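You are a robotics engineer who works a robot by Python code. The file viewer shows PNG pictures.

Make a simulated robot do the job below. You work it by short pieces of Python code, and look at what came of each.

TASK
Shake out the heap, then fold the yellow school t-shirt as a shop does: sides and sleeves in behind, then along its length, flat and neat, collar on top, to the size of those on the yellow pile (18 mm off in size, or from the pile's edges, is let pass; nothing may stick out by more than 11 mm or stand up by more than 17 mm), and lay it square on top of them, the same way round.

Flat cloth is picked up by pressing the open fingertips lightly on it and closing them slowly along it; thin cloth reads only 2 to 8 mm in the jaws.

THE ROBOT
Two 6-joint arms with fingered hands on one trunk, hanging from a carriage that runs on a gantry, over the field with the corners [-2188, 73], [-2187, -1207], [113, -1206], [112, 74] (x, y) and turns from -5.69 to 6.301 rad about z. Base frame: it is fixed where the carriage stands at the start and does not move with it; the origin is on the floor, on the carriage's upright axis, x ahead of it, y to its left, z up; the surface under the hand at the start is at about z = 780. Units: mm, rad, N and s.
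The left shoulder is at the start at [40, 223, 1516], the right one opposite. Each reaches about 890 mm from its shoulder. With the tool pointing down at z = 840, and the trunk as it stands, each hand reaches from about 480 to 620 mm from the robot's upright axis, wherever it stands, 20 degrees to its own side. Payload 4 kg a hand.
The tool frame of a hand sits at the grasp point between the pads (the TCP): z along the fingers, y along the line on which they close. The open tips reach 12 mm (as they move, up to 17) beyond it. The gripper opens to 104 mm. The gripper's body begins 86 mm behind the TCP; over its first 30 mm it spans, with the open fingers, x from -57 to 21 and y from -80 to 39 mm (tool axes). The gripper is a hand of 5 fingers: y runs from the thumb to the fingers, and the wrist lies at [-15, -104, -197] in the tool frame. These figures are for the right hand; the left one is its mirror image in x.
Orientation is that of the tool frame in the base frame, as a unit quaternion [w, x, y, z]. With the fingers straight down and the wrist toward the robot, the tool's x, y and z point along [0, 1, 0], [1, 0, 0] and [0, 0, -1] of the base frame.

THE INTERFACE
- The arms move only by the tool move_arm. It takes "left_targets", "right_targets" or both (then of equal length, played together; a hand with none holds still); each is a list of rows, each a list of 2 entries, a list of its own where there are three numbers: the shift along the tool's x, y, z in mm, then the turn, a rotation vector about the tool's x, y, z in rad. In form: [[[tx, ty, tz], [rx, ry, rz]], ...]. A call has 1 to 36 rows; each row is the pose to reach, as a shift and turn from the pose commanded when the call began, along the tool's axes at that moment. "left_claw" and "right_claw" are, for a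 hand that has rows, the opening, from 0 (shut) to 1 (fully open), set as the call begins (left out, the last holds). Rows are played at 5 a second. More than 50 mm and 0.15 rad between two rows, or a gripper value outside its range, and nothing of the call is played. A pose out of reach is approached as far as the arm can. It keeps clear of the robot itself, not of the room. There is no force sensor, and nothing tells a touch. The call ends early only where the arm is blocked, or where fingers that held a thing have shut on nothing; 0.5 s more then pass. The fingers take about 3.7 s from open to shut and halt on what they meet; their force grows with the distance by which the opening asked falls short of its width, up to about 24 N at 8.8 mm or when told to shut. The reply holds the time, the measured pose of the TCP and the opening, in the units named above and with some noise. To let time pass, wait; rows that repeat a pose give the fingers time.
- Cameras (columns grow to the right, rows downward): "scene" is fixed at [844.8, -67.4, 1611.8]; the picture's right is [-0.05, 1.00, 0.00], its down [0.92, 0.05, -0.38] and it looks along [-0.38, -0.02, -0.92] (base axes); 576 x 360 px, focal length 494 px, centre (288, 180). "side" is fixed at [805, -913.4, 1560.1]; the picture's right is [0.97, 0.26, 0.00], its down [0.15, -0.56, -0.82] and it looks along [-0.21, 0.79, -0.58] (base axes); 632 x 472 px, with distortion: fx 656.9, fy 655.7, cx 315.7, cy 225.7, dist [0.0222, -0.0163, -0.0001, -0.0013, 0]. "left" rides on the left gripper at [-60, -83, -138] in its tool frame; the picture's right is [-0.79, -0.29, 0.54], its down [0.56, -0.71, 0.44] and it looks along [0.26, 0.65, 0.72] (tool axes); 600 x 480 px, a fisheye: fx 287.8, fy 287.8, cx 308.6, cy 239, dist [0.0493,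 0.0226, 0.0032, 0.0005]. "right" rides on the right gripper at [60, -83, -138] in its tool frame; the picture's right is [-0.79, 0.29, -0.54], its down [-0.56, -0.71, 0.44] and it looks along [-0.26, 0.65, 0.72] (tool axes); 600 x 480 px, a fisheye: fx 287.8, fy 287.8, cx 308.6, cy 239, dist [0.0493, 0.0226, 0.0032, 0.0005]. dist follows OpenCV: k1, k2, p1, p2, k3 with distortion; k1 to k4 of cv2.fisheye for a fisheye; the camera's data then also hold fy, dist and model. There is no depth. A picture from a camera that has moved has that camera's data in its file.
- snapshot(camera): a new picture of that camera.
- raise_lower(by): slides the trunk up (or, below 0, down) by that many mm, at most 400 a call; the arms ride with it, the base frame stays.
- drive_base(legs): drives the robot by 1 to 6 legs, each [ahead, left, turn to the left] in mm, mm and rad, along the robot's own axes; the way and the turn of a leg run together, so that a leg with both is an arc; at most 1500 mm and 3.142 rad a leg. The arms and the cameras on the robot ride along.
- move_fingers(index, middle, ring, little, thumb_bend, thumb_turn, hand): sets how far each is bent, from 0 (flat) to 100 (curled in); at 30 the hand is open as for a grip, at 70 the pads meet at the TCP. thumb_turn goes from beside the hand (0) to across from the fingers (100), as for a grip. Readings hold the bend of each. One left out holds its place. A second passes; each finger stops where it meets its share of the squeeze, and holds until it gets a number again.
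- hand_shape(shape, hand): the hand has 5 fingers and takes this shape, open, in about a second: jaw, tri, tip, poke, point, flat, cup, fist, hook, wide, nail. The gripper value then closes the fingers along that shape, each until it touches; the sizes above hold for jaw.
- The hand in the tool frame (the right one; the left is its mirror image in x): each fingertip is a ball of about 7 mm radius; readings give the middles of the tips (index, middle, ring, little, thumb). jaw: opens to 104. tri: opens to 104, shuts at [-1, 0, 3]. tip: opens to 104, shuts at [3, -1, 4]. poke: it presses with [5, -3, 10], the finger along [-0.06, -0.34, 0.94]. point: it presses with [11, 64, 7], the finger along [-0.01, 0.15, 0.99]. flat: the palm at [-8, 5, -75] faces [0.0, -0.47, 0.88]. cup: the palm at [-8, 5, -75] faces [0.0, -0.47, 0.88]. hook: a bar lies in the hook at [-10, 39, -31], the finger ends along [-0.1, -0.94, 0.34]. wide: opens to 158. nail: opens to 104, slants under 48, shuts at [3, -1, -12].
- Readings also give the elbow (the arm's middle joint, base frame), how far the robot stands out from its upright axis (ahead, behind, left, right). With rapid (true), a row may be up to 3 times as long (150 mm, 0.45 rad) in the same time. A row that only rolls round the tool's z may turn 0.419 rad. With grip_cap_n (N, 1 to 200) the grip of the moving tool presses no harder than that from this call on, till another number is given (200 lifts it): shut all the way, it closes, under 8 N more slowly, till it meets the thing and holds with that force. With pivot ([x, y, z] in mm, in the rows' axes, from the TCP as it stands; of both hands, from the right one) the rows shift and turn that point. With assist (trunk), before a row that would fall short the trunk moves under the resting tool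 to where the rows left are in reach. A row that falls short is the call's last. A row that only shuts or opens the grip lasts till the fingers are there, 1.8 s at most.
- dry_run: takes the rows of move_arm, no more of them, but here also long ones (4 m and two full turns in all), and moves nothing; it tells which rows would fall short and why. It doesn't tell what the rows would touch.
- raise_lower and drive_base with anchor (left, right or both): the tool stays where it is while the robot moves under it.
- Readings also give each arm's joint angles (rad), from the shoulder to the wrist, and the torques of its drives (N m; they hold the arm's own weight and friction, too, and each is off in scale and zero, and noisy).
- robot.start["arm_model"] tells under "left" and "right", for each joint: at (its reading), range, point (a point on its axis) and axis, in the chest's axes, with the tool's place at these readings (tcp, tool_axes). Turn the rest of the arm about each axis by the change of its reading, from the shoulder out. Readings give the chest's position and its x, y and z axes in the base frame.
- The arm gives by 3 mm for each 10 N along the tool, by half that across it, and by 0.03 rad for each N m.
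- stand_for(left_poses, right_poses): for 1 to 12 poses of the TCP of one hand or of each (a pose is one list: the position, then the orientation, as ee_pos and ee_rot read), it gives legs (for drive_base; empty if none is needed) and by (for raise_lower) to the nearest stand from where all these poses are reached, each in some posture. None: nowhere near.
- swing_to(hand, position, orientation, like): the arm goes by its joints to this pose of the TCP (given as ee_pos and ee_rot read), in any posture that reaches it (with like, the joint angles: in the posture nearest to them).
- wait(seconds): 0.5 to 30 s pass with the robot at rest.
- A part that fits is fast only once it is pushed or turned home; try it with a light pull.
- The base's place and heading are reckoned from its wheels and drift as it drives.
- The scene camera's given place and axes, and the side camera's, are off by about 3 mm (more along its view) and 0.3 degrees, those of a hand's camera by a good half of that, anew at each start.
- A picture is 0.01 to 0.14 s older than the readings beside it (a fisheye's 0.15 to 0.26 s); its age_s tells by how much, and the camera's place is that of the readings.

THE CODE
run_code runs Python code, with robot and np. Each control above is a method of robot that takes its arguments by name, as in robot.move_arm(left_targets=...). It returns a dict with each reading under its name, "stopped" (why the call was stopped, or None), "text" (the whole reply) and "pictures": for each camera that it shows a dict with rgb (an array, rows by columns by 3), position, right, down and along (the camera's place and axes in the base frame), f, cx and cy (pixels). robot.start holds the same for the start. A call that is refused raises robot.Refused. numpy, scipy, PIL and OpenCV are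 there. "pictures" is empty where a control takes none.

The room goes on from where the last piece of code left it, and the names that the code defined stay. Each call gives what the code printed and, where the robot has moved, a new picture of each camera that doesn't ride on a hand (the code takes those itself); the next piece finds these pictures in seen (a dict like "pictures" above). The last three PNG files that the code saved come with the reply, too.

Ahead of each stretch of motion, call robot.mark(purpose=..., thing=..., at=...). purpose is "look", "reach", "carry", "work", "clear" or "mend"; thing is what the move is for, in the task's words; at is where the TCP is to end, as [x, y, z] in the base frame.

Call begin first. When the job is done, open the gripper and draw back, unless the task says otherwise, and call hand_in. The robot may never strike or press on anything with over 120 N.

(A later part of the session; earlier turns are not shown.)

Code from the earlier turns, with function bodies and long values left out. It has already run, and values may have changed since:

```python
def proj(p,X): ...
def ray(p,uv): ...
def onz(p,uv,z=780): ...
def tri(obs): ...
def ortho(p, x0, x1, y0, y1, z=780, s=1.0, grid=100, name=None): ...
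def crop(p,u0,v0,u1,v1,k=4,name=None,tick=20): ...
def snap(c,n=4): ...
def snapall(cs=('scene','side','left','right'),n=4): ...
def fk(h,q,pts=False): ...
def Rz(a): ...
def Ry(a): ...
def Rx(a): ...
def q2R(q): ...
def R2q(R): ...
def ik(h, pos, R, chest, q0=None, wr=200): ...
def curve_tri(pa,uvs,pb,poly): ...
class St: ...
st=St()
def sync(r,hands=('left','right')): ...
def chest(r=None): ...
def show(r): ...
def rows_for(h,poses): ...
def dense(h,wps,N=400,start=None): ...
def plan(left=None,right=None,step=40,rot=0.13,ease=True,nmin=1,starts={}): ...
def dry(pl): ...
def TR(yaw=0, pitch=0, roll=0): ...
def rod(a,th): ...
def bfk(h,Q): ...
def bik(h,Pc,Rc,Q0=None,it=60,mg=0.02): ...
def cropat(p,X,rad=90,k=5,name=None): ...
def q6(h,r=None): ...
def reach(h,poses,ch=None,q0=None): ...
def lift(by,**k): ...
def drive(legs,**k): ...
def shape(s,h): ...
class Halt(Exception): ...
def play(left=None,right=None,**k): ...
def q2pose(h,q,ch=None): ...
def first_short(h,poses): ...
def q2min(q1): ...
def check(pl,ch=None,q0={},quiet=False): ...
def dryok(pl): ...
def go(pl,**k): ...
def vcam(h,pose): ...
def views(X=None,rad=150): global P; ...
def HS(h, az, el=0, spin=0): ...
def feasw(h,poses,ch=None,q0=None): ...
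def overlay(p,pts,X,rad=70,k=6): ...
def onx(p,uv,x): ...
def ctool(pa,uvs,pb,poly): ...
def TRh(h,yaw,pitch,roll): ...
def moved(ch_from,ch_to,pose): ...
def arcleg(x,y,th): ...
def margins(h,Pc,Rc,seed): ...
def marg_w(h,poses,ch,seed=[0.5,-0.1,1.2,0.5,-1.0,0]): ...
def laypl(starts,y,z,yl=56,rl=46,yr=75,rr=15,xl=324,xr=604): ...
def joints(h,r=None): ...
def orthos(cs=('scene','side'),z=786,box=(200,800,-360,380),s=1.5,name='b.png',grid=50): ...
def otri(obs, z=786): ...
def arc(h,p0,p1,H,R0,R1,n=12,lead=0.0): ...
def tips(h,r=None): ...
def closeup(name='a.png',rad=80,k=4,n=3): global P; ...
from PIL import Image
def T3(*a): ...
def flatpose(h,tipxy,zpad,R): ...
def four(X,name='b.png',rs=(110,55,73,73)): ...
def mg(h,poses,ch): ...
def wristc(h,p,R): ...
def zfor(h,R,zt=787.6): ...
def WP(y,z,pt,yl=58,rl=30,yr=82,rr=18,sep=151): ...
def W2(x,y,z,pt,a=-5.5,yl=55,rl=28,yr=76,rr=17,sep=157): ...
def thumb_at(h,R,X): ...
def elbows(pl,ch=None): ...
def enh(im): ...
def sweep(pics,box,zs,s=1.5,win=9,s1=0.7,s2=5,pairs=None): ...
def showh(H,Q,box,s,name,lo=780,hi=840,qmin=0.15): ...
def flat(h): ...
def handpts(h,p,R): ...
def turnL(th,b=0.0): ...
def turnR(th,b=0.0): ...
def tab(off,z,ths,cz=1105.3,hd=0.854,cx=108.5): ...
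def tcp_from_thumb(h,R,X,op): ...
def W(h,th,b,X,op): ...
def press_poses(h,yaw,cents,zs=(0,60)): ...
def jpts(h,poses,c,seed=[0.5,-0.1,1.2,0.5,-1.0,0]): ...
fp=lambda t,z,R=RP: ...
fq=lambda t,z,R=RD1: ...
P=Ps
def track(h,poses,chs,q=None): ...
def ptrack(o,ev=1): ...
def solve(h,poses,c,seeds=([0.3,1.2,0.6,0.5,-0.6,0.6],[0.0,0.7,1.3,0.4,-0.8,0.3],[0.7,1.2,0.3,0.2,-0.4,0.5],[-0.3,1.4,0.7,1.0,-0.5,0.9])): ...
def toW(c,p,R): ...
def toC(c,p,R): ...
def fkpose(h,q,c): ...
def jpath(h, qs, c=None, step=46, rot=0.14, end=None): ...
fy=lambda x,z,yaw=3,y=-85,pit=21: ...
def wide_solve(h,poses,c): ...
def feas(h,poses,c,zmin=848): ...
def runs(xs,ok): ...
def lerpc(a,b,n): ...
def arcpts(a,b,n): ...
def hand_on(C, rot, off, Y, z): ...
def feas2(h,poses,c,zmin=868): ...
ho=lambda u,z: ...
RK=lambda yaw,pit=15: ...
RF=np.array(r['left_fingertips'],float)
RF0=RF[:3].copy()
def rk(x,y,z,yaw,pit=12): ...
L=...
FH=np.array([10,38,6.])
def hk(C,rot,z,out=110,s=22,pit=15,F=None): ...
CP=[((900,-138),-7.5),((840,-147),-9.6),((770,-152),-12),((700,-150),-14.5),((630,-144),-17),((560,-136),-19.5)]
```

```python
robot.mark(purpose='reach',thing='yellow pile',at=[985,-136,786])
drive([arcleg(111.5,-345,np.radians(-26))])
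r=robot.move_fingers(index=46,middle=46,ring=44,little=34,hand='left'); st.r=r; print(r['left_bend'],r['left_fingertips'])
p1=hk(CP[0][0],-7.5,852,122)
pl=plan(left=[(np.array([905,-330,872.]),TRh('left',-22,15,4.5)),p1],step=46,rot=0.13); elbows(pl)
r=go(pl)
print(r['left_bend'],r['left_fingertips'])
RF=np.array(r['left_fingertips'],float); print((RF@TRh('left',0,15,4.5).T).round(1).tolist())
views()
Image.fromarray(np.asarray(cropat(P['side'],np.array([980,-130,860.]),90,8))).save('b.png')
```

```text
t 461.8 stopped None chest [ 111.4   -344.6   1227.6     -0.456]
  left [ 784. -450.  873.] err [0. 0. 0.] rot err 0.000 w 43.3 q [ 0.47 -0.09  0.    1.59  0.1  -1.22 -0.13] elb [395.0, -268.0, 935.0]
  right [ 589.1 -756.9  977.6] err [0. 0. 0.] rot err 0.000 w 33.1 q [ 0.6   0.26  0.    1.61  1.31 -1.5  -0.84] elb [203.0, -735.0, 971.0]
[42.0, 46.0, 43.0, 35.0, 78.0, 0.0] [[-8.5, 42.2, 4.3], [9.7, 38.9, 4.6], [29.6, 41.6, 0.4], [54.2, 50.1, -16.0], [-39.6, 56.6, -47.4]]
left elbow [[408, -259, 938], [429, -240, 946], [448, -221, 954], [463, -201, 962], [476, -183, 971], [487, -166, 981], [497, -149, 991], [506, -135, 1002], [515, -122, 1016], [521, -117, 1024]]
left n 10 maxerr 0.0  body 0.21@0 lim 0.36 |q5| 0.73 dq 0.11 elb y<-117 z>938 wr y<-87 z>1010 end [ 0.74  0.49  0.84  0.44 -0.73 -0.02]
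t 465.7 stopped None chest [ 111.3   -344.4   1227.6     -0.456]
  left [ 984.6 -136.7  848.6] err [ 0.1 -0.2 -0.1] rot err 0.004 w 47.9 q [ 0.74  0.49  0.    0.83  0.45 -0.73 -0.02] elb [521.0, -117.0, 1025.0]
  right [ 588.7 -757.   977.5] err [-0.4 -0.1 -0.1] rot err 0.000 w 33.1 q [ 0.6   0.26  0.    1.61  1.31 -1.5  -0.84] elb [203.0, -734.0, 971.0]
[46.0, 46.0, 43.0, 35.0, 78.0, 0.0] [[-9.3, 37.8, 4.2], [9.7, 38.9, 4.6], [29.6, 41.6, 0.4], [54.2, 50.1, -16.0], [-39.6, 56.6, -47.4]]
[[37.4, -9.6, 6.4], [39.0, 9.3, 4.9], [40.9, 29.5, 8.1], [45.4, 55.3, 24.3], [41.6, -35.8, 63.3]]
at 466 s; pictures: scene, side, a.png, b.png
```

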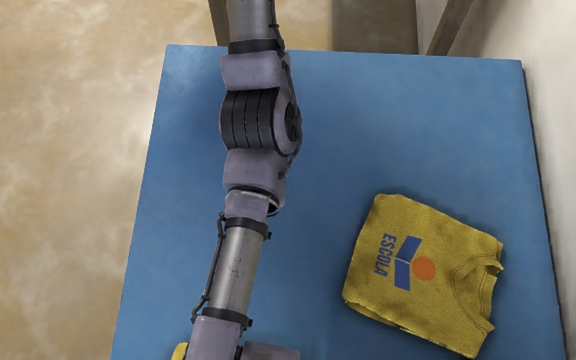

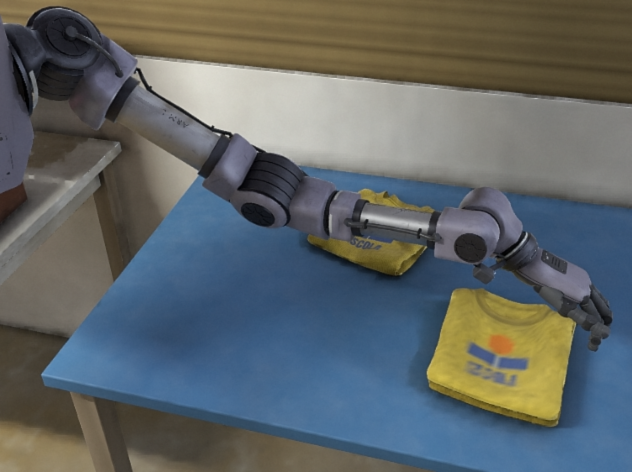

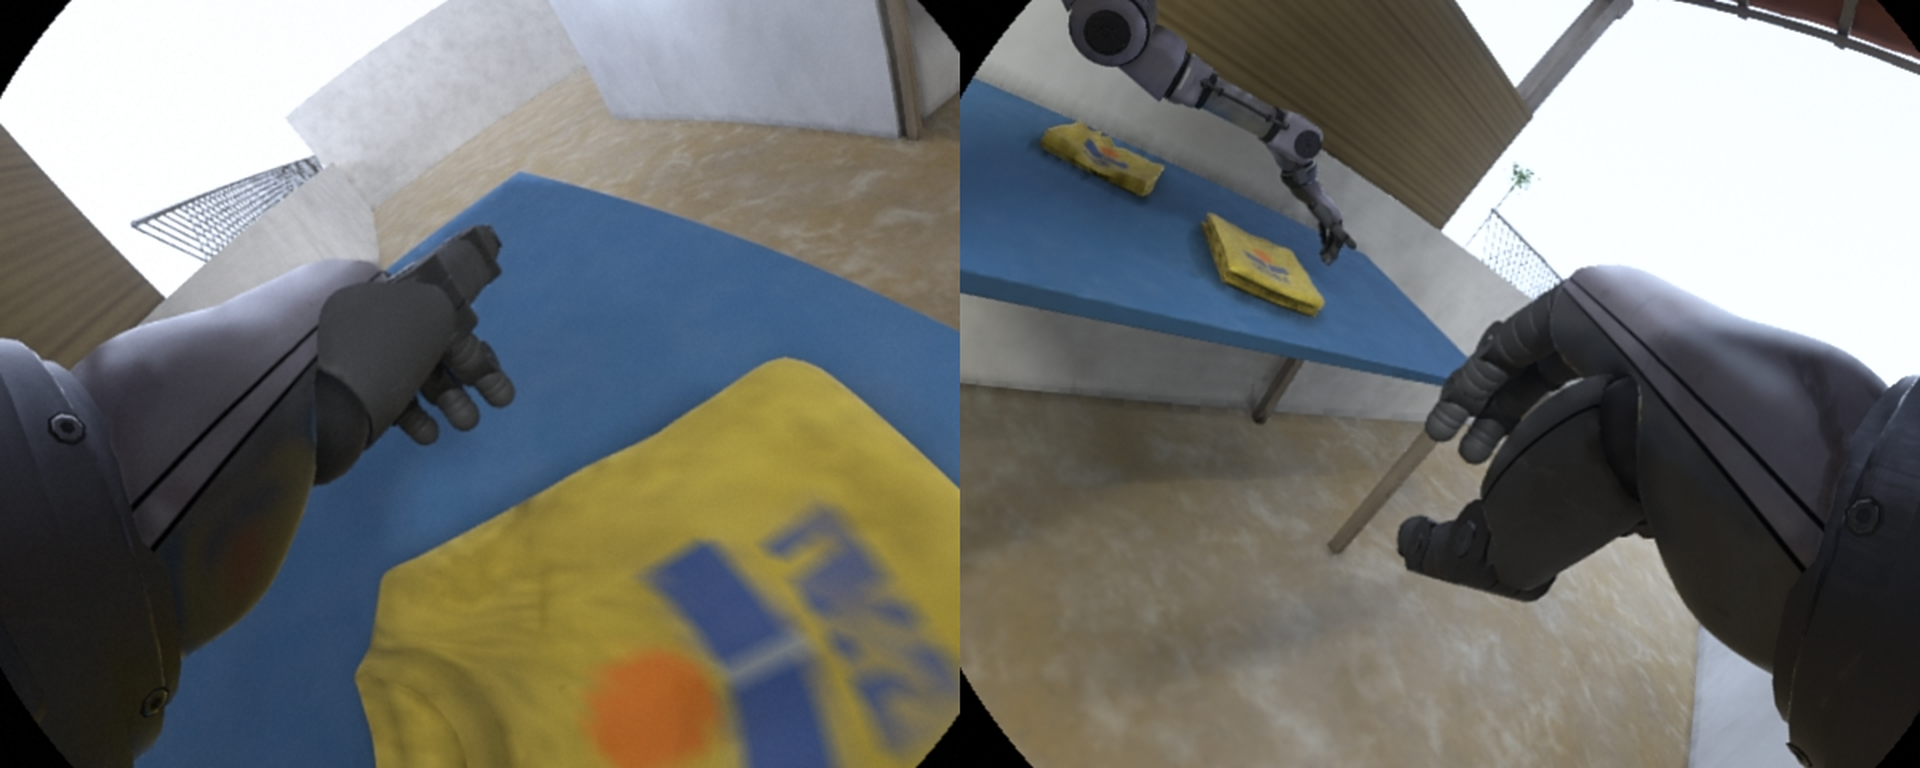

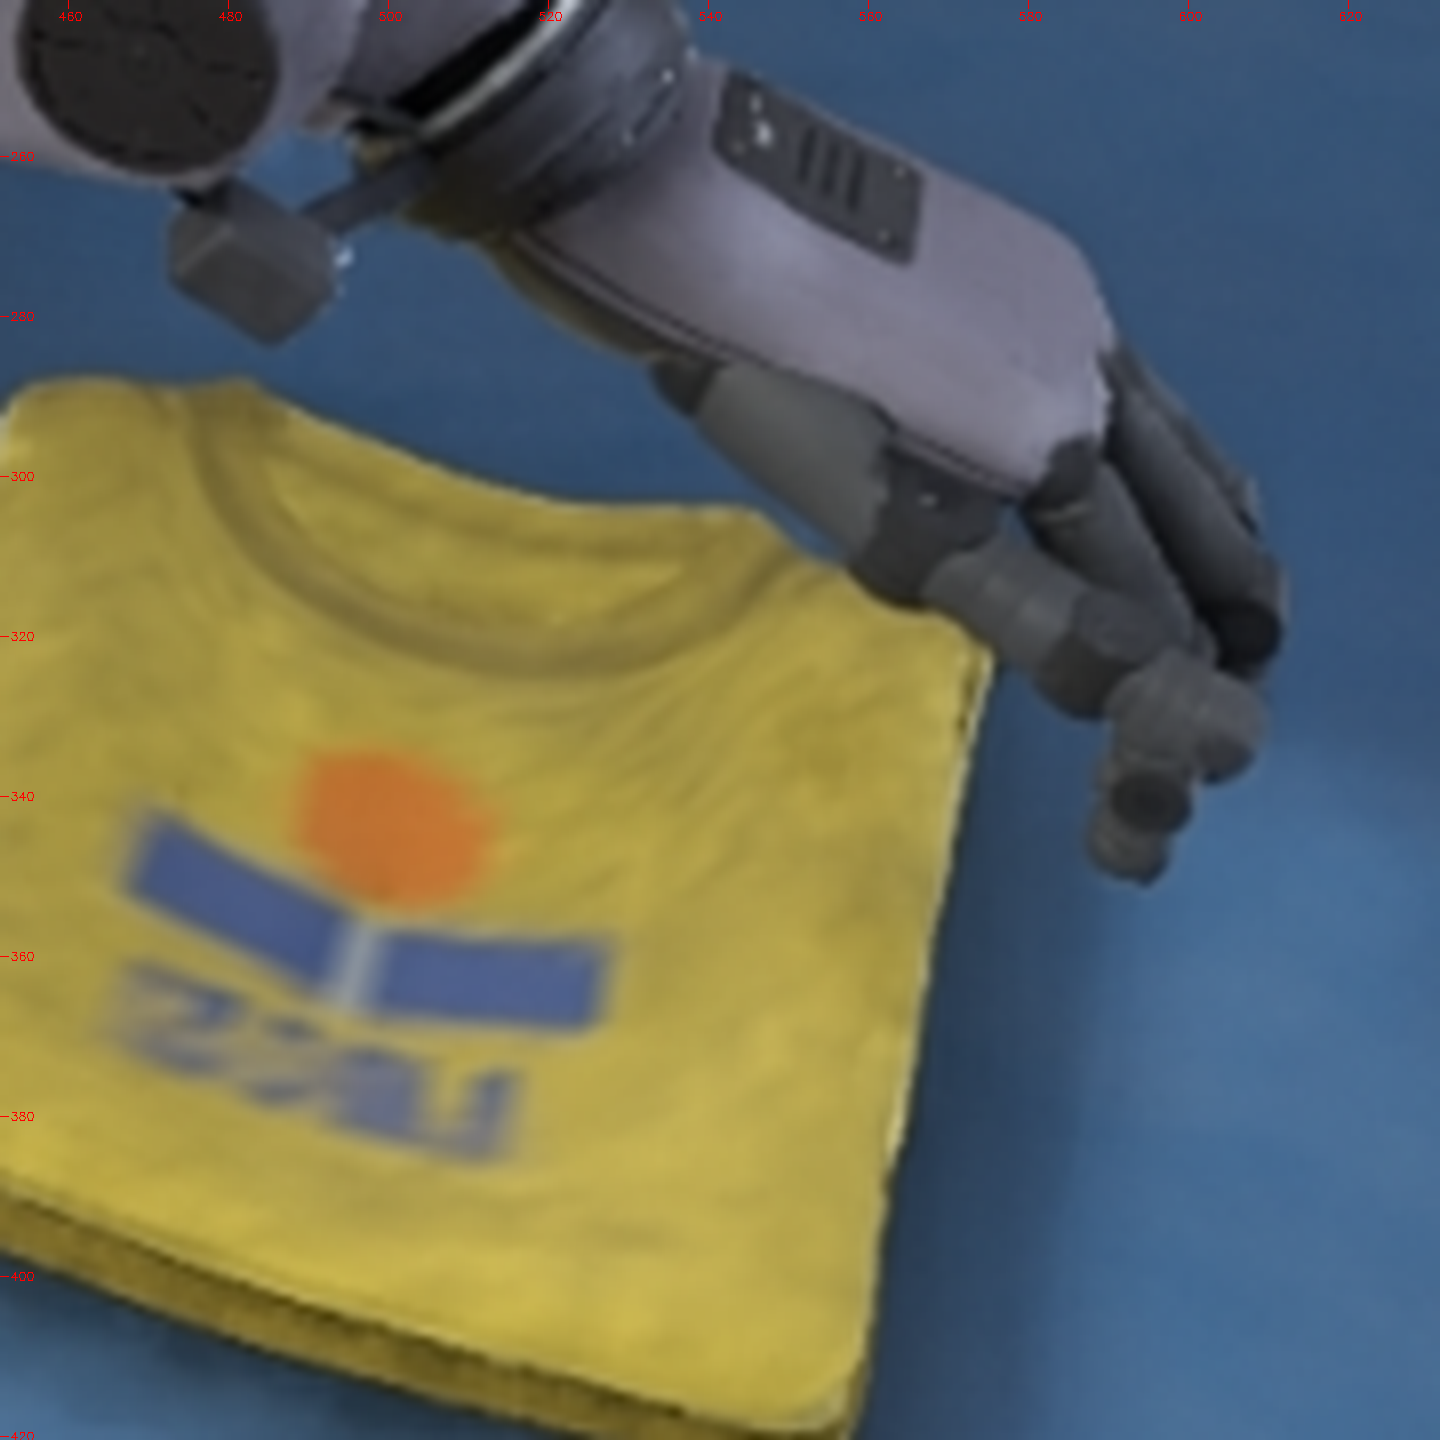

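```python
FH=RF[1].copy()
def hk(C,rot,z,out=111,s=22,pit=15):
    R=TRh('left',rot+5,pit,4.5); t=np.r_[np.array(C,float)+(Rz(np.radians(rot))@np.array([out,s,0.]))[:2],z]
    return (t-R@FH,R)
robot.mark(purpose='carry',thing='yellow pile',at=[634,-150,786])
L=[hk(CP[0][0],-7.5,836,121),hk(CP[0][0],-7.5,812,120),hk(CP[0][0],-7.5,796,119),hk(CP[0][0],-7.5,791,116),hk(CP[0][0],-7.5,791,111)]
L+=plan(left=[hk(C,a,791) for C,a in CP[1:3]],step=18,rot=0.05,starts={'left':L[-1]})['left']
r=go(dict(left=L))
views()
Image.fromarray(np.hstack([ortho(P['side'],600,940,-320,60,z=817,s=2.5,grid=20),ortho(P['scene'],600,940,-320,60,z=817,s=2.5,grid=20)])).save('b.png')
```

```text
left n 14 maxerr 0.0  body 0.66@11 lim 0.58 |q5| 0.52 dq 0.16 elb y<-51 z>932 wr y<-101 z>948 end [ 0.15  0.49  1.5   0.23 -0.78  0.41]
t 469.0 stopped None chest [ 111.5   -344.3   1227.6     -0.456]
  left [ 843.2 -157.7  786.4] err [-0.1  0.4  0.3] rot err 0.004 w 47.9 q [ 0.15  0.48  0.    1.5   0.23 -0.78  0.42] elb [384.0, -51.0, 931.0]
  right [ 589.  -756.8  977.6] err [-0.1  0.1  0. ] rot err 0.000 w 33.1 q [ 0.61  0.26  0.    1.61  1.31 -1.5  -0.84] elb [203.0, -735.0, 971.0]
at 469 s; pictures: scene, side, a.png, b.png
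```

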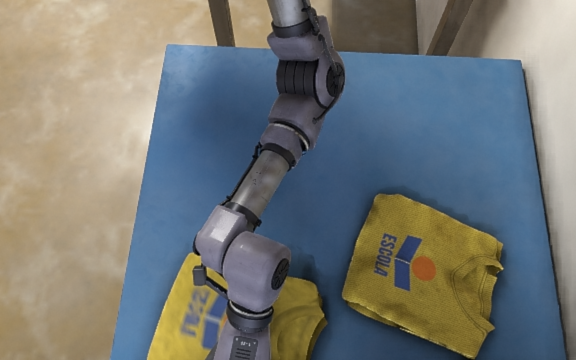

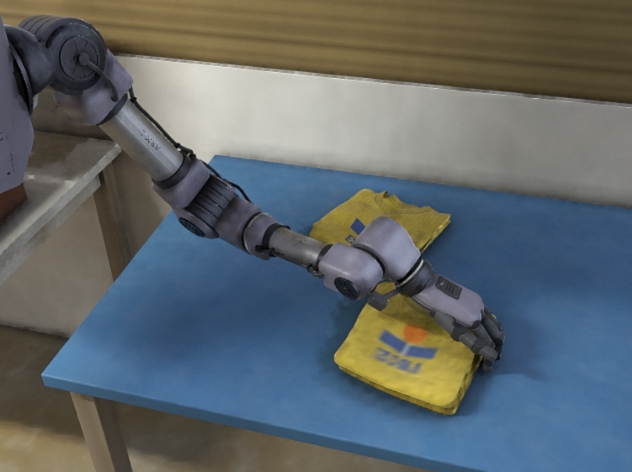

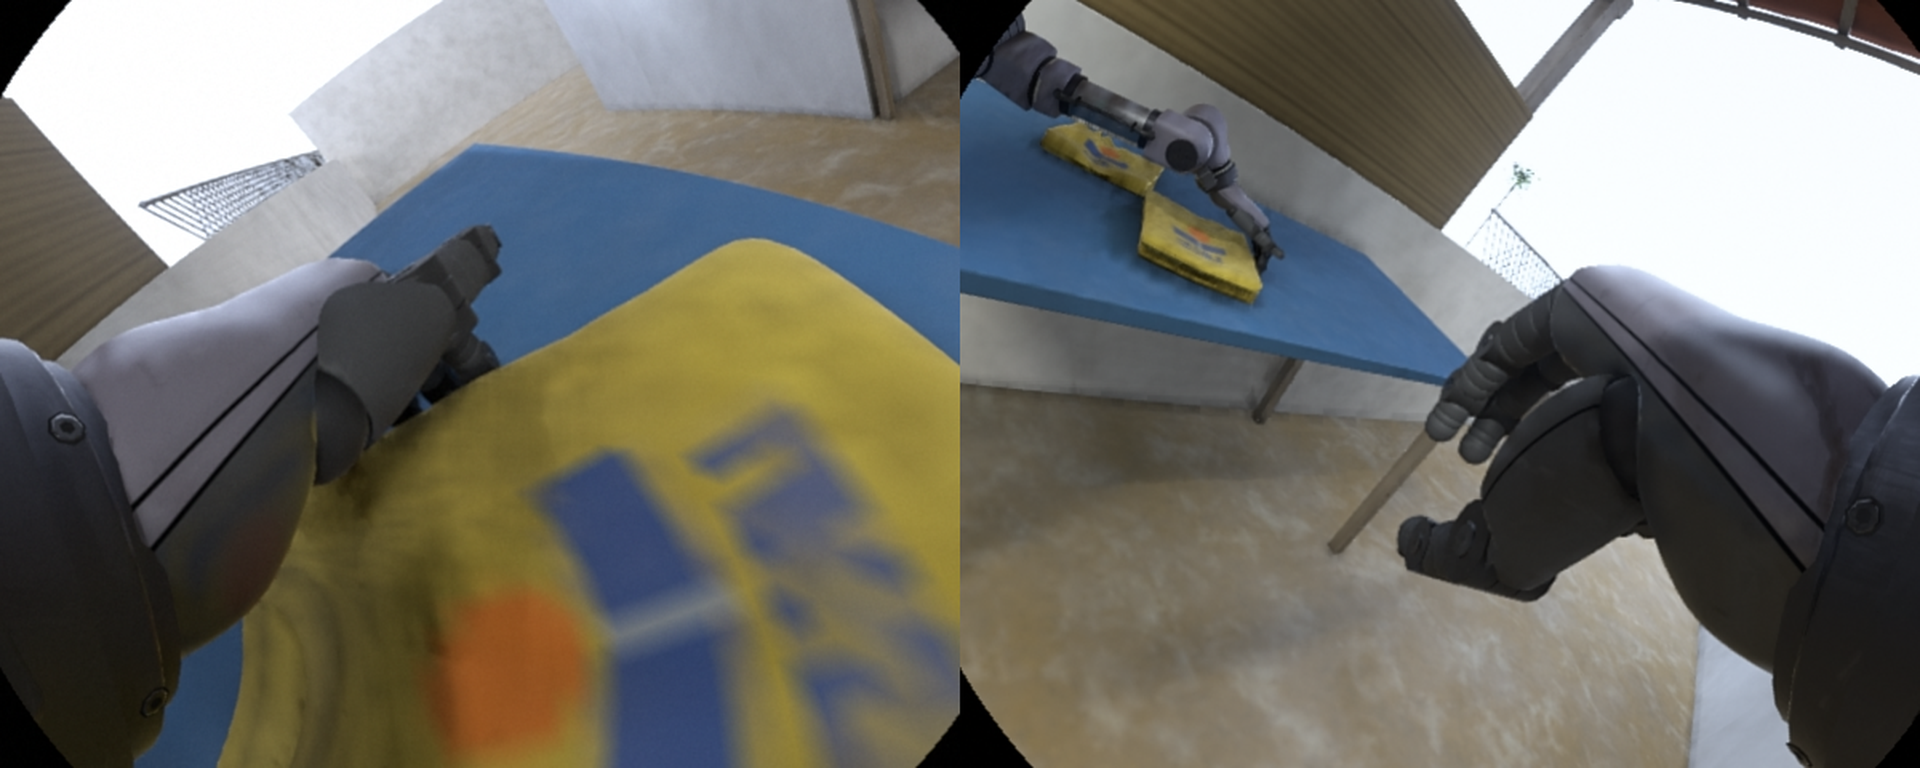

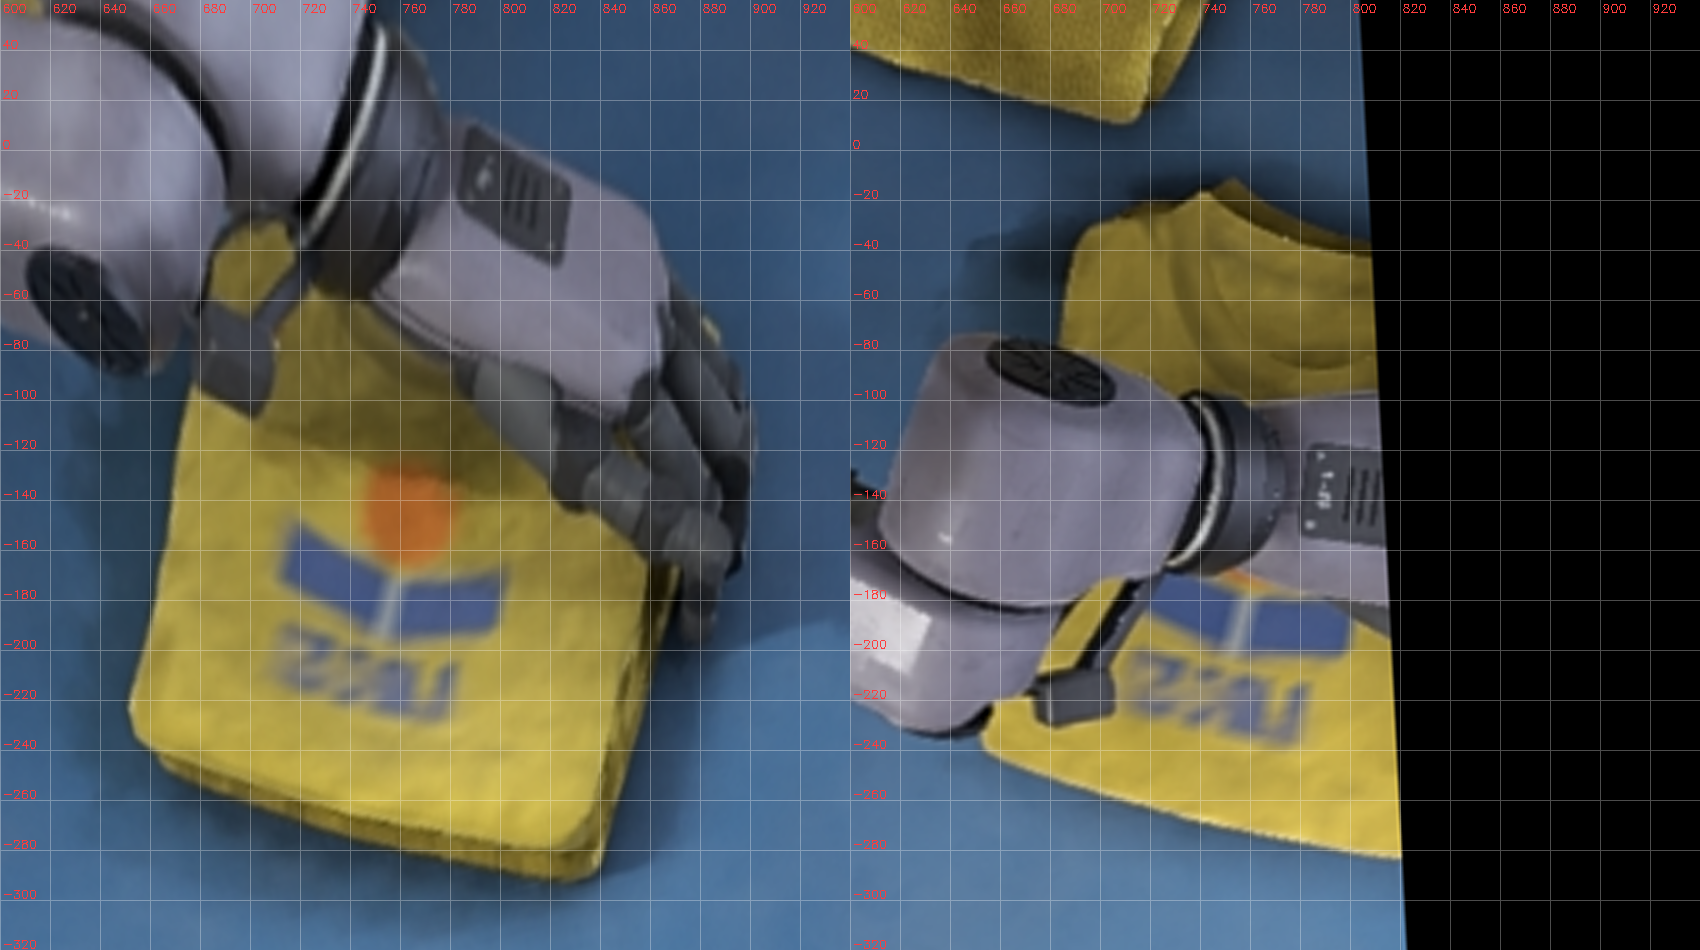

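```python
CP2=[((702,-150),-14.5),((632,-144),-17),((562,-136),-19.5)]
L=plan(left=[hk(C,a,791) for C,a in CP2],step=20,rot=0.05)['left']
E=CP2[-1]
L+=[hk(E[0],E[1],793,119,20),hk(E[0],E[1],810,128,10),hk(E[0],E[1],838,138,-8),hk(E[0],E[1],862,150,-30)]
ptrack(track('left',L[-6:],[chest()]*6,track('left',L[:-6],[chest()]*(len(L)-6))[-1][0]))
r=go(dict(left=L))
views(); P58=P
Image.fromarray(np.hstack([ortho(P['scene'],380,810,-320,310,z=815,s=2,grid=50),ortho(P['side'],380,810,-320,310,z=815,s=2,grid=50)])).save('b.png')
```

```text
q [-0.54  0.65  2.08 -0.01 -0.67  0.83] e 0.0 body 0.84 elb [233  75 977] wr [504 -86 948]
  q [-0.58  0.65  2.1  -0.04 -0.65  0.86] e 0.0 body 0.84 elb [227  81 982] wr [495 -84 948]
  q [-0.54  0.64  2.09 -0.01 -0.68  0.81] e 0.0 body 0.83 elb [231  73 975] wr [502 -89 950]
  q [-0.5   0.62  2.14  0.02 -0.76  0.77] e 0.0 body 0.81 elb [237  65 967] wr [ 507 -101  967]
  q [-0.43  0.58  2.22  0.06 -0.9   0.7 ] e 0.0 body 0.77 elb [245  47 953] wr [ 510 -121  995]
  q [-0.32  0.46  2.28  0.07 -1.06  0.57] e 0.0 body 0.65 elb [252   7 926] wr [ 514 -146 1019]
left n 16 maxerr 0.0  body 0.65@15 lim 0.24 |q5| 0.65 dq 0.16 elb y<81 z>926 wr y<-84 z>948 end [-0.32  0.46  2.28  0.07 -1.06  0.57]
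t 472.7 stopped None chest [ 111.3   -344.6   1227.6     -0.456]
  left [ 653.2 -214.3  857.1] err [-0.1 -0.7  0. ] rot err 0.008 w 47.5 q [-0.31  0.46  0.    2.28  0.08 -1.07  0.56] elb [254.0, 5.0, 925.0]
  right [ 588.8 -757.2  977.6] err [-0.3 -0.3  0. ] rot err 0.000 w 33.1 q [ 0.6   0.26  0.    1.61  1.31 -1.5  -0.84] elb [203.0, -734.0, 971.0]
at 473 s; pictures: scene, side, a.png, b.png
```

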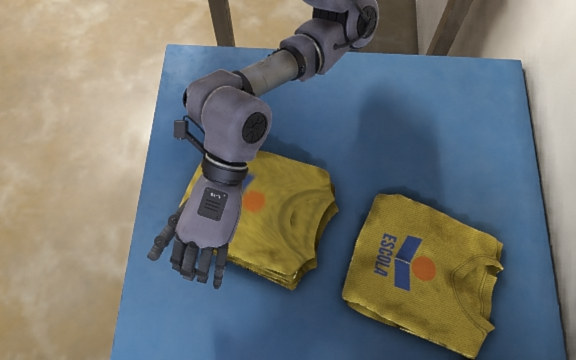

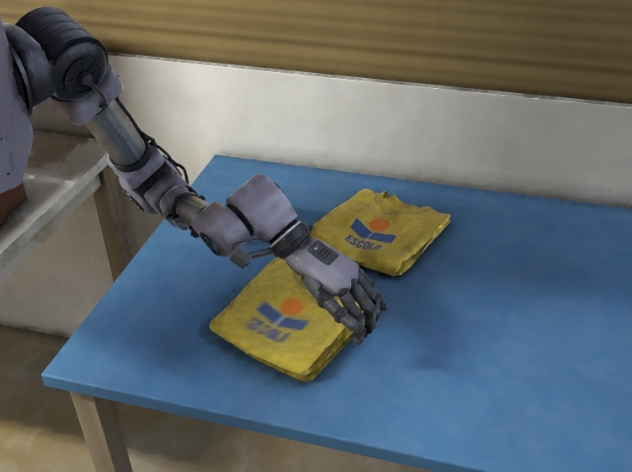

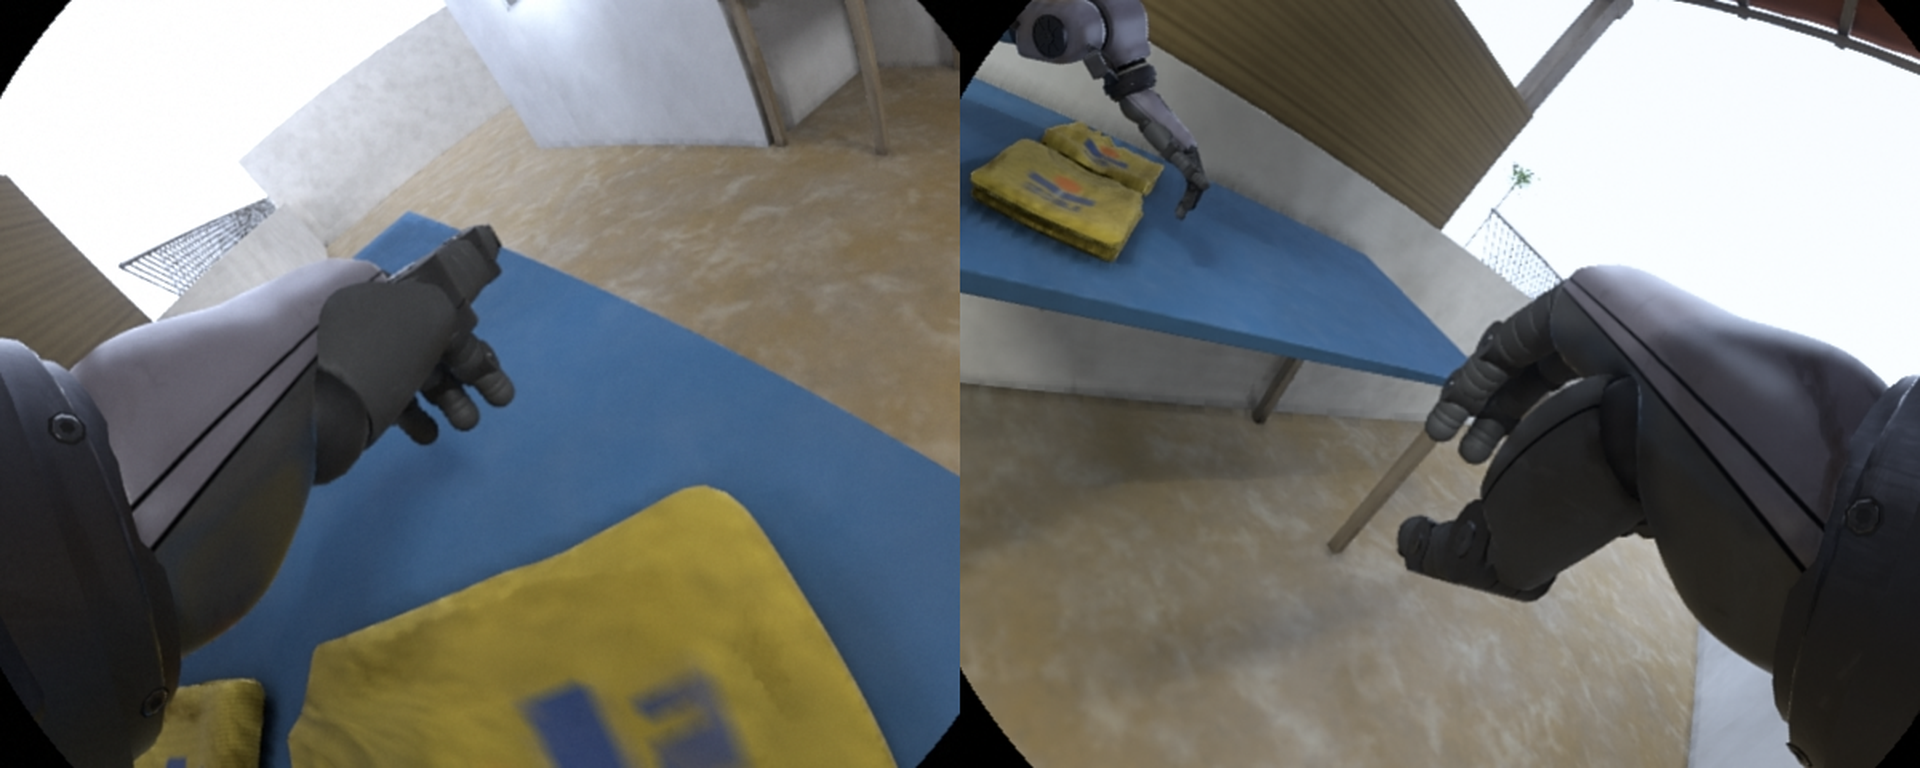

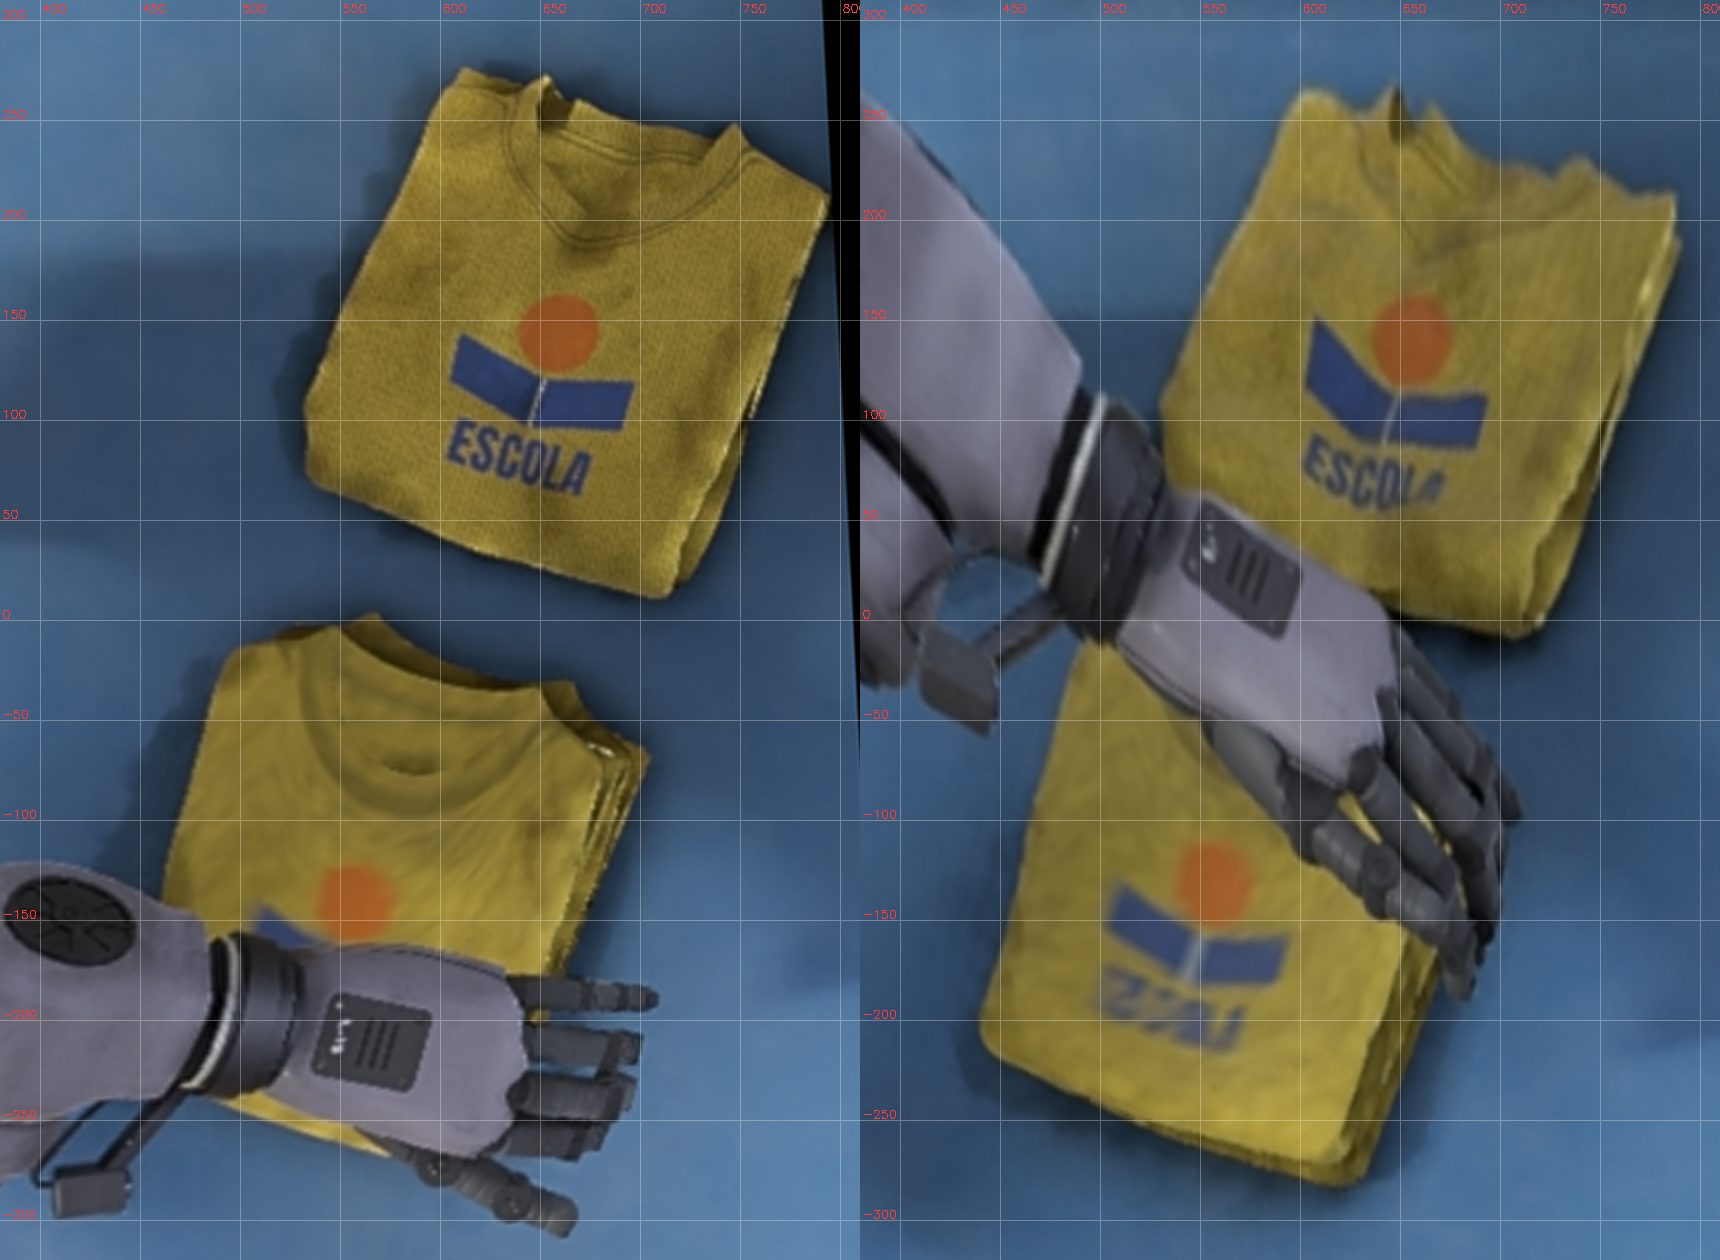

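```python
U=np.array([0.334,0.943,0]); V=np.array([0.943,-0.334,0])
AL=np.array([549,61,0.]); AR=np.array([691,17,0.])
def dvec(yaw): return np.array([np.cos(np.radians(yaw)),np.sin(np.radians(yaw)),0])
def pin(h,yaw,roll,t,z,pit):
    A=AL if h=='left' else AR
    return (A+22*dvec(yaw)-t*U+[0,0,z],TRh(h,yaw,pit,roll))
optL=[(yaw,roll) for yaw in (36,44,52) for roll in (25,33,41)]
optR=[(yaw,roll) for yaw in (72,80,88) for roll in (0,8)]
def search(stg,cys,hds,czs=(1130,1190),top=8):
    res=[]
    for hd in hds:
      for cy in cys:
        for cz in czs:
            c=(112,cy,cz,np.radians(hd)); B={}
            for h,opt in (('left',optL),('right',optR)):
                m,Q,J=wide_solve(h,[pin(h,y,r_,*s) for y,r_ in opt for s in stg],c); B[h]=m.reshape(len(opt),-1).min(1)
            res.append((hd,cy,cz,B['left'],B['right']))
    for i,o in enumerate(optL):
        b=max(((min(r_[3][i],r_[4].max()),r_) for r_ in res),key=lambda a:a[0])
        print('  L',o,'m %.2f'%b[0],b[1][:3],'mL %.2f'%b[1][3][i],'R',[(optR[j],round(float(b[1][4][j]),2)) for j in np.where(b[1][4]>0.05)[0]])
print('S1'); search([(0,793,6),(0,850,6),(25,858,25),(120,862,35)],(-560,-530,-500,-470,-440),(36,41,46,51,56))
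print('S2'); search([(120,862,35),(240,858,40),(300,829,40),(335,835,30)],(-860,-820,-780,-740,-700,-660),(42,48,54,60,66))
```

```text
S1
  L (36, 25) m -1.00 (36, -560, 1130) mL 0.55 R []
  L (36, 33) m -1.00 (36, -560, 1130) mL 0.63 R []
  L (36, 41) m -0.35 (51, -500, 1130) mL -0.35 R [((72, 0), 0.08)]
  L (44, 25) m -1.00 (36, -560, 1130) mL 0.25 R []
  L (44, 33) m -1.00 (36, -560, 1130) mL 0.53 R []
  L (44, 41) m -1.00 (36, -560, 1130) mL 0.60 R []
  L (52, 25) m -1.00 (36, -560, 1130) mL -0.05 R []
  L (52, 33) m -1.00 (36, -560, 1130) mL 0.22 R []
  L (52, 41) m -1.00 (36, -560, 1130) mL 0.50 R []
S2
  L (36, 25) m -0.54 (48, -700, 1130) mL -0.54 R []
  L (36, 33) m -0.22 (42, -660, 1130) mL -0.21 R []
  L (36, 41) m -0.11 (48, -660, 1190) mL -0.11 R [((80, 8), 0.17), ((88, 0), 0.13)]
  L (44, 25) m -1.00 (42, -860, 1130) mL -1.00 R []
  L (44, 33) m -0.50 (48, -700, 1130) mL -0.50 R []
  L (44, 41) m -0.22 (42, -660, 1130) mL -0.18 R []
  L (52, 25) m -1.00 (42, -860, 1130) mL -1.00 R []
  L (52, 33) m -1.00 (42, -860, 1130) mL -1.00 R []
  L (52, 41) m -0.48 (48, -700, 1130) mL -0.48 R []
at 473 s; pictures: none, as the robot has not moved
```

```python
def why(h,poses,c):
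    C=Rz(c[3]); Pc=np.array([C.T@(np.array(p,float)-np.array(c[:3])) for p,R in poses]);Rc=np.array([C.T@R for p,R in poses])
    Q,e,ps=bik(h,Pc,Rc,[0.7,-0.1,1.2,0.3,-1.1,0],it=70)
    return ' | '.join('e%2.0f b%.2f q2 %.2f q3 %.2f q5 %.2f'%(e[i],Q[i,1]-q2min(Q[i,0]),Q[i,1],Q[i,2],Q[i,4]) for i in range(len(Q)))
stg=[(0,793,6),(25,858,25),(120,862,35)]
for hd,cy,cz in ((42,-480,1110),(48,-500,1110),(48,-460,1110),(54,-500,1110),(42,-440,1150)):
    c=(112,cy,cz,np.radians(hd)); print(hd,cy,cz)
    for yaw,roll in ((76,0),(88,0),(88,12),(100,0),(100,12)): print('  R',yaw,roll,why('right',[pin('right',yaw,roll,*s) for s in stg],c))
    for yaw,roll in ((30,35),(42,41)): print('  L',yaw,roll,why('left',[pin('left',yaw,roll,*s) for s in stg],c))
```

```text
42 -480 1110
  R 76 0 e16 b0.11 q2 -0.29 q3 0.34 q5 -0.86 | e 0 b0.09 q2 -0.29 q3 1.11 q5 -1.01 | e 0 b0.01 q2 -0.26 q3 1.69 q5 -1.12
  R 88 0 e27 b0.14 q2 -0.26 q3 0.34 q5 -0.95 | e 0 b0.18 q2 -0.22 q3 1.02 q5 -1.10 | e 0 b0.14 q2 -0.15 q3 1.62 q5 -1.22
  R 88 12 e49 b0.20 q2 -0.20 q3 0.12 q5 -0.97 | e 0 b0.26 q2 -0.14 q3 0.77 q5 -1.14 | e 0 b0.26 q2 -0.05 q3 1.49 q5 -1.28
  R 100 0 e41 b0.17 q2 -0.23 q3 0.40 q5 -1.09 | e 0 b0.24 q2 -0.16 q3 0.82 q5 -1.18 | e 0 b0.25 q2 -0.06 q3 1.51 q5 -1.32
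  R 100 12 e68 b0.22 q2 -0.18 q3 0.10 q5 -1.08 | e14 b0.29 q2 -0.11 q3 0.56 q5 -1.23 | e 0 b0.36 q2 0.00 q3 1.31 q5 -1.40
  L 30 35 e 0 b0.32 q2 -0.04 q3 1.16 q5 -1.25 | e 0 b0.24 q2 -0.05 q3 1.55 q5 -1.15 | e 0 b-0.02 q2 -0.22 q3 1.93 q5 -1.13
  L 42 41 e 0 b0.27 q2 -0.05 q3 1.29 q5 -1.15 | e 0 b0.17 q2 -0.10 q3 1.63 q5 -1.04 | e 0 b-0.11 q2 -0.30 q3 1.96 q5 -1.01
48 -500 1110
  R 76 0 e 8 b0.19 q2 -0.21 q3 0.05 q5 -0.71 | e 0 b0.18 q2 -0.20 q3 1.17 q5 -1.01 | e 0 b0.10 q2 -0.15 q3 1.73 q5 -1.08
  R 88 0 e20 b0.23 q2 -0.17 q3 0.07 q5 -0.82 | e 0 b0.27 q2 -0.13 q3 1.09 q5 -1.10 | e 0 b0.23 q2 -0.04 q3 1.67 q5 -1.17
  R 88 12 e40 b0.29 q2 -0.11 q3 0.14 q5 -0.98 | e 0 b0.35 q2 -0.05 q3 0.88 q5 -1.15 | e 0 b0.35 q2 0.06 q3 1.55 q5 -1.22
  R 100 0 e33 b0.25 q2 -0.15 q3 0.45 q5 -1.10 | e 0 b0.33 q2 -0.07 q3 0.92 q5 -1.19 | e 0 b0.35 q2 0.05 q3 1.56 q5 -1.27
  R 100 12 e59 b0.30 q2 -0.10 q3 0.15 q5 -1.11 | e 6 b0.39 q2 -0.01 q3 0.16 q5 -1.12 | e 0 b0.45 q2 0.11 q3 1.37 q5 -1.35
  L 30 35 e 0 b0.28 q2 -0.12 q3 0.84 q5 -1.16 | e 0 b0.19 q2 -0.14 q3 1.35 q5 -1.14 | e 0 b-0.07 q2 -0.29 q3 1.78 q5 -1.15
  L 42 41 e 0 b0.24 q2 -0.13 q3 1.03 q5 -1.09 | e 0 b0.12 q2 -0.18 q3 1.44 q5 -1.02 | e 0 b-0.15 q2 -0.36 q3 1.83 q5 -1.03
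48 -460 1110
  R 76 0 e 0 b0.21 q2 -0.19 q3 0.78 q5 -1.09 | e 0 b0.18 q2 -0.17 q3 1.37 q5 -1.12 | e 0 b0.15 q2 -0.08 q3 1.86 q5 -1.13
  R 88 0 e 0 b0.25 q2 -0.15 q3 0.66 q5 -1.13 | e 0 b0.28 q2 -0.09 q3 1.30 q5 -1.20 | e 0 b0.29 q2 0.04 q3 1.80 q5 -1.20
  R 88 12 e13 b0.32 q2 -0.08 q3 0.06 q5 -0.98 | e 0 b0.38 q2 -0.01 q3 1.14 q5 -1.26 | e 0 b0.41 q2 0.14 q3 1.68 q5 -1.24
  R 100 0 e 1 b0.29 q2 -0.11 q3 0.24 q5 -1.05 | e 0 b0.36 q2 -0.03 q3 1.17 q5 -1.30 | e 0 b0.40 q2 0.13 q3 1.70 q5 -1.29
  R 100 12 e31 b0.33 q2 -0.07 q3 0.53 q5 -1.29 | e 0 b0.43 q2 0.03 q3 0.88 q5 -1.35 | e 0 b0.49 q2 0.19 q3 1.52 q5 -1.37
  L 30 35 e 0 b0.18 q2 -0.19 q3 1.07 q5 -1.23 | e 0 b0.07 q2 -0.23 q3 1.49 q5 -1.18 | e21 b-0.17 q2 -0.38 q3 1.87 q5 -1.19
  L 42 41 e 0 b0.13 q2 -0.21 q3 1.21 q5 -1.14 | e 0 b0.00 q2 -0.27 q3 1.56 q5 -1.06 | e54 b-0.19 q2 -0.38 q3 1.92 q5 -1.07
54 -500 1110
  R 76 0 e 0 b0.29 q2 -0.11 q3 0.68 q5 -1.03 | e 0 b0.27 q2 -0.08 q3 1.32 q5 -1.07 | e 0 b0.23 q2 -0.00 q3 1.83 q5 -1.07
  R 88 0 e 0 b0.33 q2 -0.07 q3 0.53 q5 -1.04 | e 0 b0.36 q2 -0.01 q3 1.26 q5 -1.15 | e 0 b0.37 q2 0.12 q3 1.78 q5 -1.13
  R 88 12 e14 b0.39 q2 -0.01 q3 0.28 q5 -1.04 | e 0 b0.46 q2 0.07 q3 1.09 q5 -1.20 | e 0 b0.49 q2 0.22 q3 1.67 q5 -1.16
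  R 100 0 e11 b0.36 q2 -0.04 q3 0.06 q5 -0.95 | e 0 b0.45 q2 0.05 q3 1.13 q5 -1.24 | e 0 b0.48 q2 0.21 q3 1.68 q5 -1.21
  R 100 12 e37 b0.41 q2 0.01 q3 0.18 q5 -1.15 | e 0 b0.50 q2 0.10 q3 0.82 q5 -1.29 | e 0 b0.57 q2 0.27 q3 1.51 q5 -1.29
  L 30 35 e 0 b0.19 q2 -0.21 q3 0.43 q5 -1.01 | e 0 b0.11 q2 -0.25 q3 1.20 q5 -1.12 | e19 b-0.14 q2 -0.38 q3 1.68 q5 -1.17
  L 42 41 e 0 b0.17 q2 -0.23 q3 0.81 q5 -1.01 | e 0 b0.04 q2 -0.29 q3 1.31 q5 -1.01 | e51 b-0.16 q2 -0.38 q3 1.74 q5 -1.06
42 -440 1150
  R 76 0 e 0 b0.14 q2 -0.26 q3 0.55 q5 -0.92 | e 0 b0.08 q2 -0.25 q3 1.26 q5 -1.04 | e 0 b0.05 q2 -0.18 q3 1.77 q5 -1.09
  R 88 0 e 3 b0.18 q2 -0.22 q3 0.22 q5 -0.87 | e 0 b0.18 q2 -0.18 q3 1.18 q5 -1.14 | e 0 b0.18 q2 -0.07 q3 1.70 q5 -1.19
  R 88 12 e22 b0.23 q2 -0.17 q3 0.28 q5 -1.00 | e 0 b0.30 q2 -0.10 q3 0.98 q5 -1.20 | e 0 b0.30 q2 0.03 q3 1.57 q5 -1.26
  R 100 0 e18 b0.20 q2 -0.20 q3 0.30 q5 -1.03 | e 0 b0.27 q2 -0.12 q3 1.02 q5 -1.24 | e 0 b0.29 q2 0.02 q3 1.58 q5 -1.30
  R 100 12 e48 b0.25 q2 -0.15 q3 0.45 q5 -1.24 | e 0 b0.34 q2 -0.06 q3 0.60 q5 -1.27 | e 0 b0.38 q2 0.07 q3 1.39 q5 -1.40
  L 30 35 e 0 b0.21 q2 -0.10 q3 1.23 q5 -1.21 | e 0 b0.12 q2 -0.14 q3 1.61 q5 -1.11 | e 0 b-0.14 q2 -0.33 q3 1.94 q5 -1.08
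  L 42 41 e 0 b0.16 q2 -0.12 q3 1.34 q5 -1.10 | e 0 b0.05 q2 -0.18 q3 1.66 q5 -0.99 | e11 b-0.19 q2 -0.38 q3 1.97 q5 -0.95
at 473 s; pictures: none, as the robot has not moved
```

```python
from PIL import ImageDraw
cand=[]
for k in [k for k in globals() if k.startswith('P') and k[1:].isdigit()]:
    S=globals()[k]
    if not isinstance(S,dict): continue
    for c,p in S.items():
        if c in('left','right') and isinstance(p,dict):
            n=0
            for y in (-200,-300,-400,-500,-600):
                X=np.array([-45,y,780.]); d=X-np.array(p['position'])
                if d@np.array(p['along'])>0.2*np.linalg.norm(d):
                    uv=np.ravel(proj(p,X)); n+= (0<uv[0]<600 and 0<uv[1]<480)
            if n: cand.append((n,k,c))
cand.sort(reverse=True); print(cand[:10])
ims=[]
for n,k,c in cand[:4]:
    p=globals()[k][c]; im=Image.fromarray(p['rgb']).resize((900,720)); d=ImageDraw.Draw(im)
    for y in range(-900,100,100):
        uv=np.ravel(proj(p,np.array([-45,y,780.])))*1.5; d.ellipse([uv[0]-3,uv[1]-3,uv[0]+3,uv[1]+3],fill='red'); d.text((uv[0]+5,uv[1]),str(y),fill='red')
    ims.append(np.asarray(im))
while len(ims)<4: ims.append(np.zeros((720,900,3),np.uint8))
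Image.fromarray(np.vstack([np.hstack(ims[:2]),np.hstack(ims[2:])])).save('a.png')
for y in (-100,-200,-300,-400): print(y,np.ravel(proj(P['scene'],np.array([-45,y,780.]))).round(),np.ravel(proj(P['scene'],np.array([-80,y,0.]))).round(),np.ravel(proj(P['side'],np.array([-45,y,780.]))).round())
```

```text
[(np.int64(1), 'P48', 'right'), (np.int64(1), 'P47', 'right'), (np.int64(1), 'P46', 'right'), (np.int64(1), 'P37', 'right')]
-100 [293. -45.] [292. 116.] [ -4. 255.]
-200 [249. -47.] [265. 115.] [-40. 288.]
-300 [205. -49.] [238. 113.] [-81. 326.]
-400 [160. -50.] [212. 112.] [-128.  369.]
at 473 s; pictures: a.png
```

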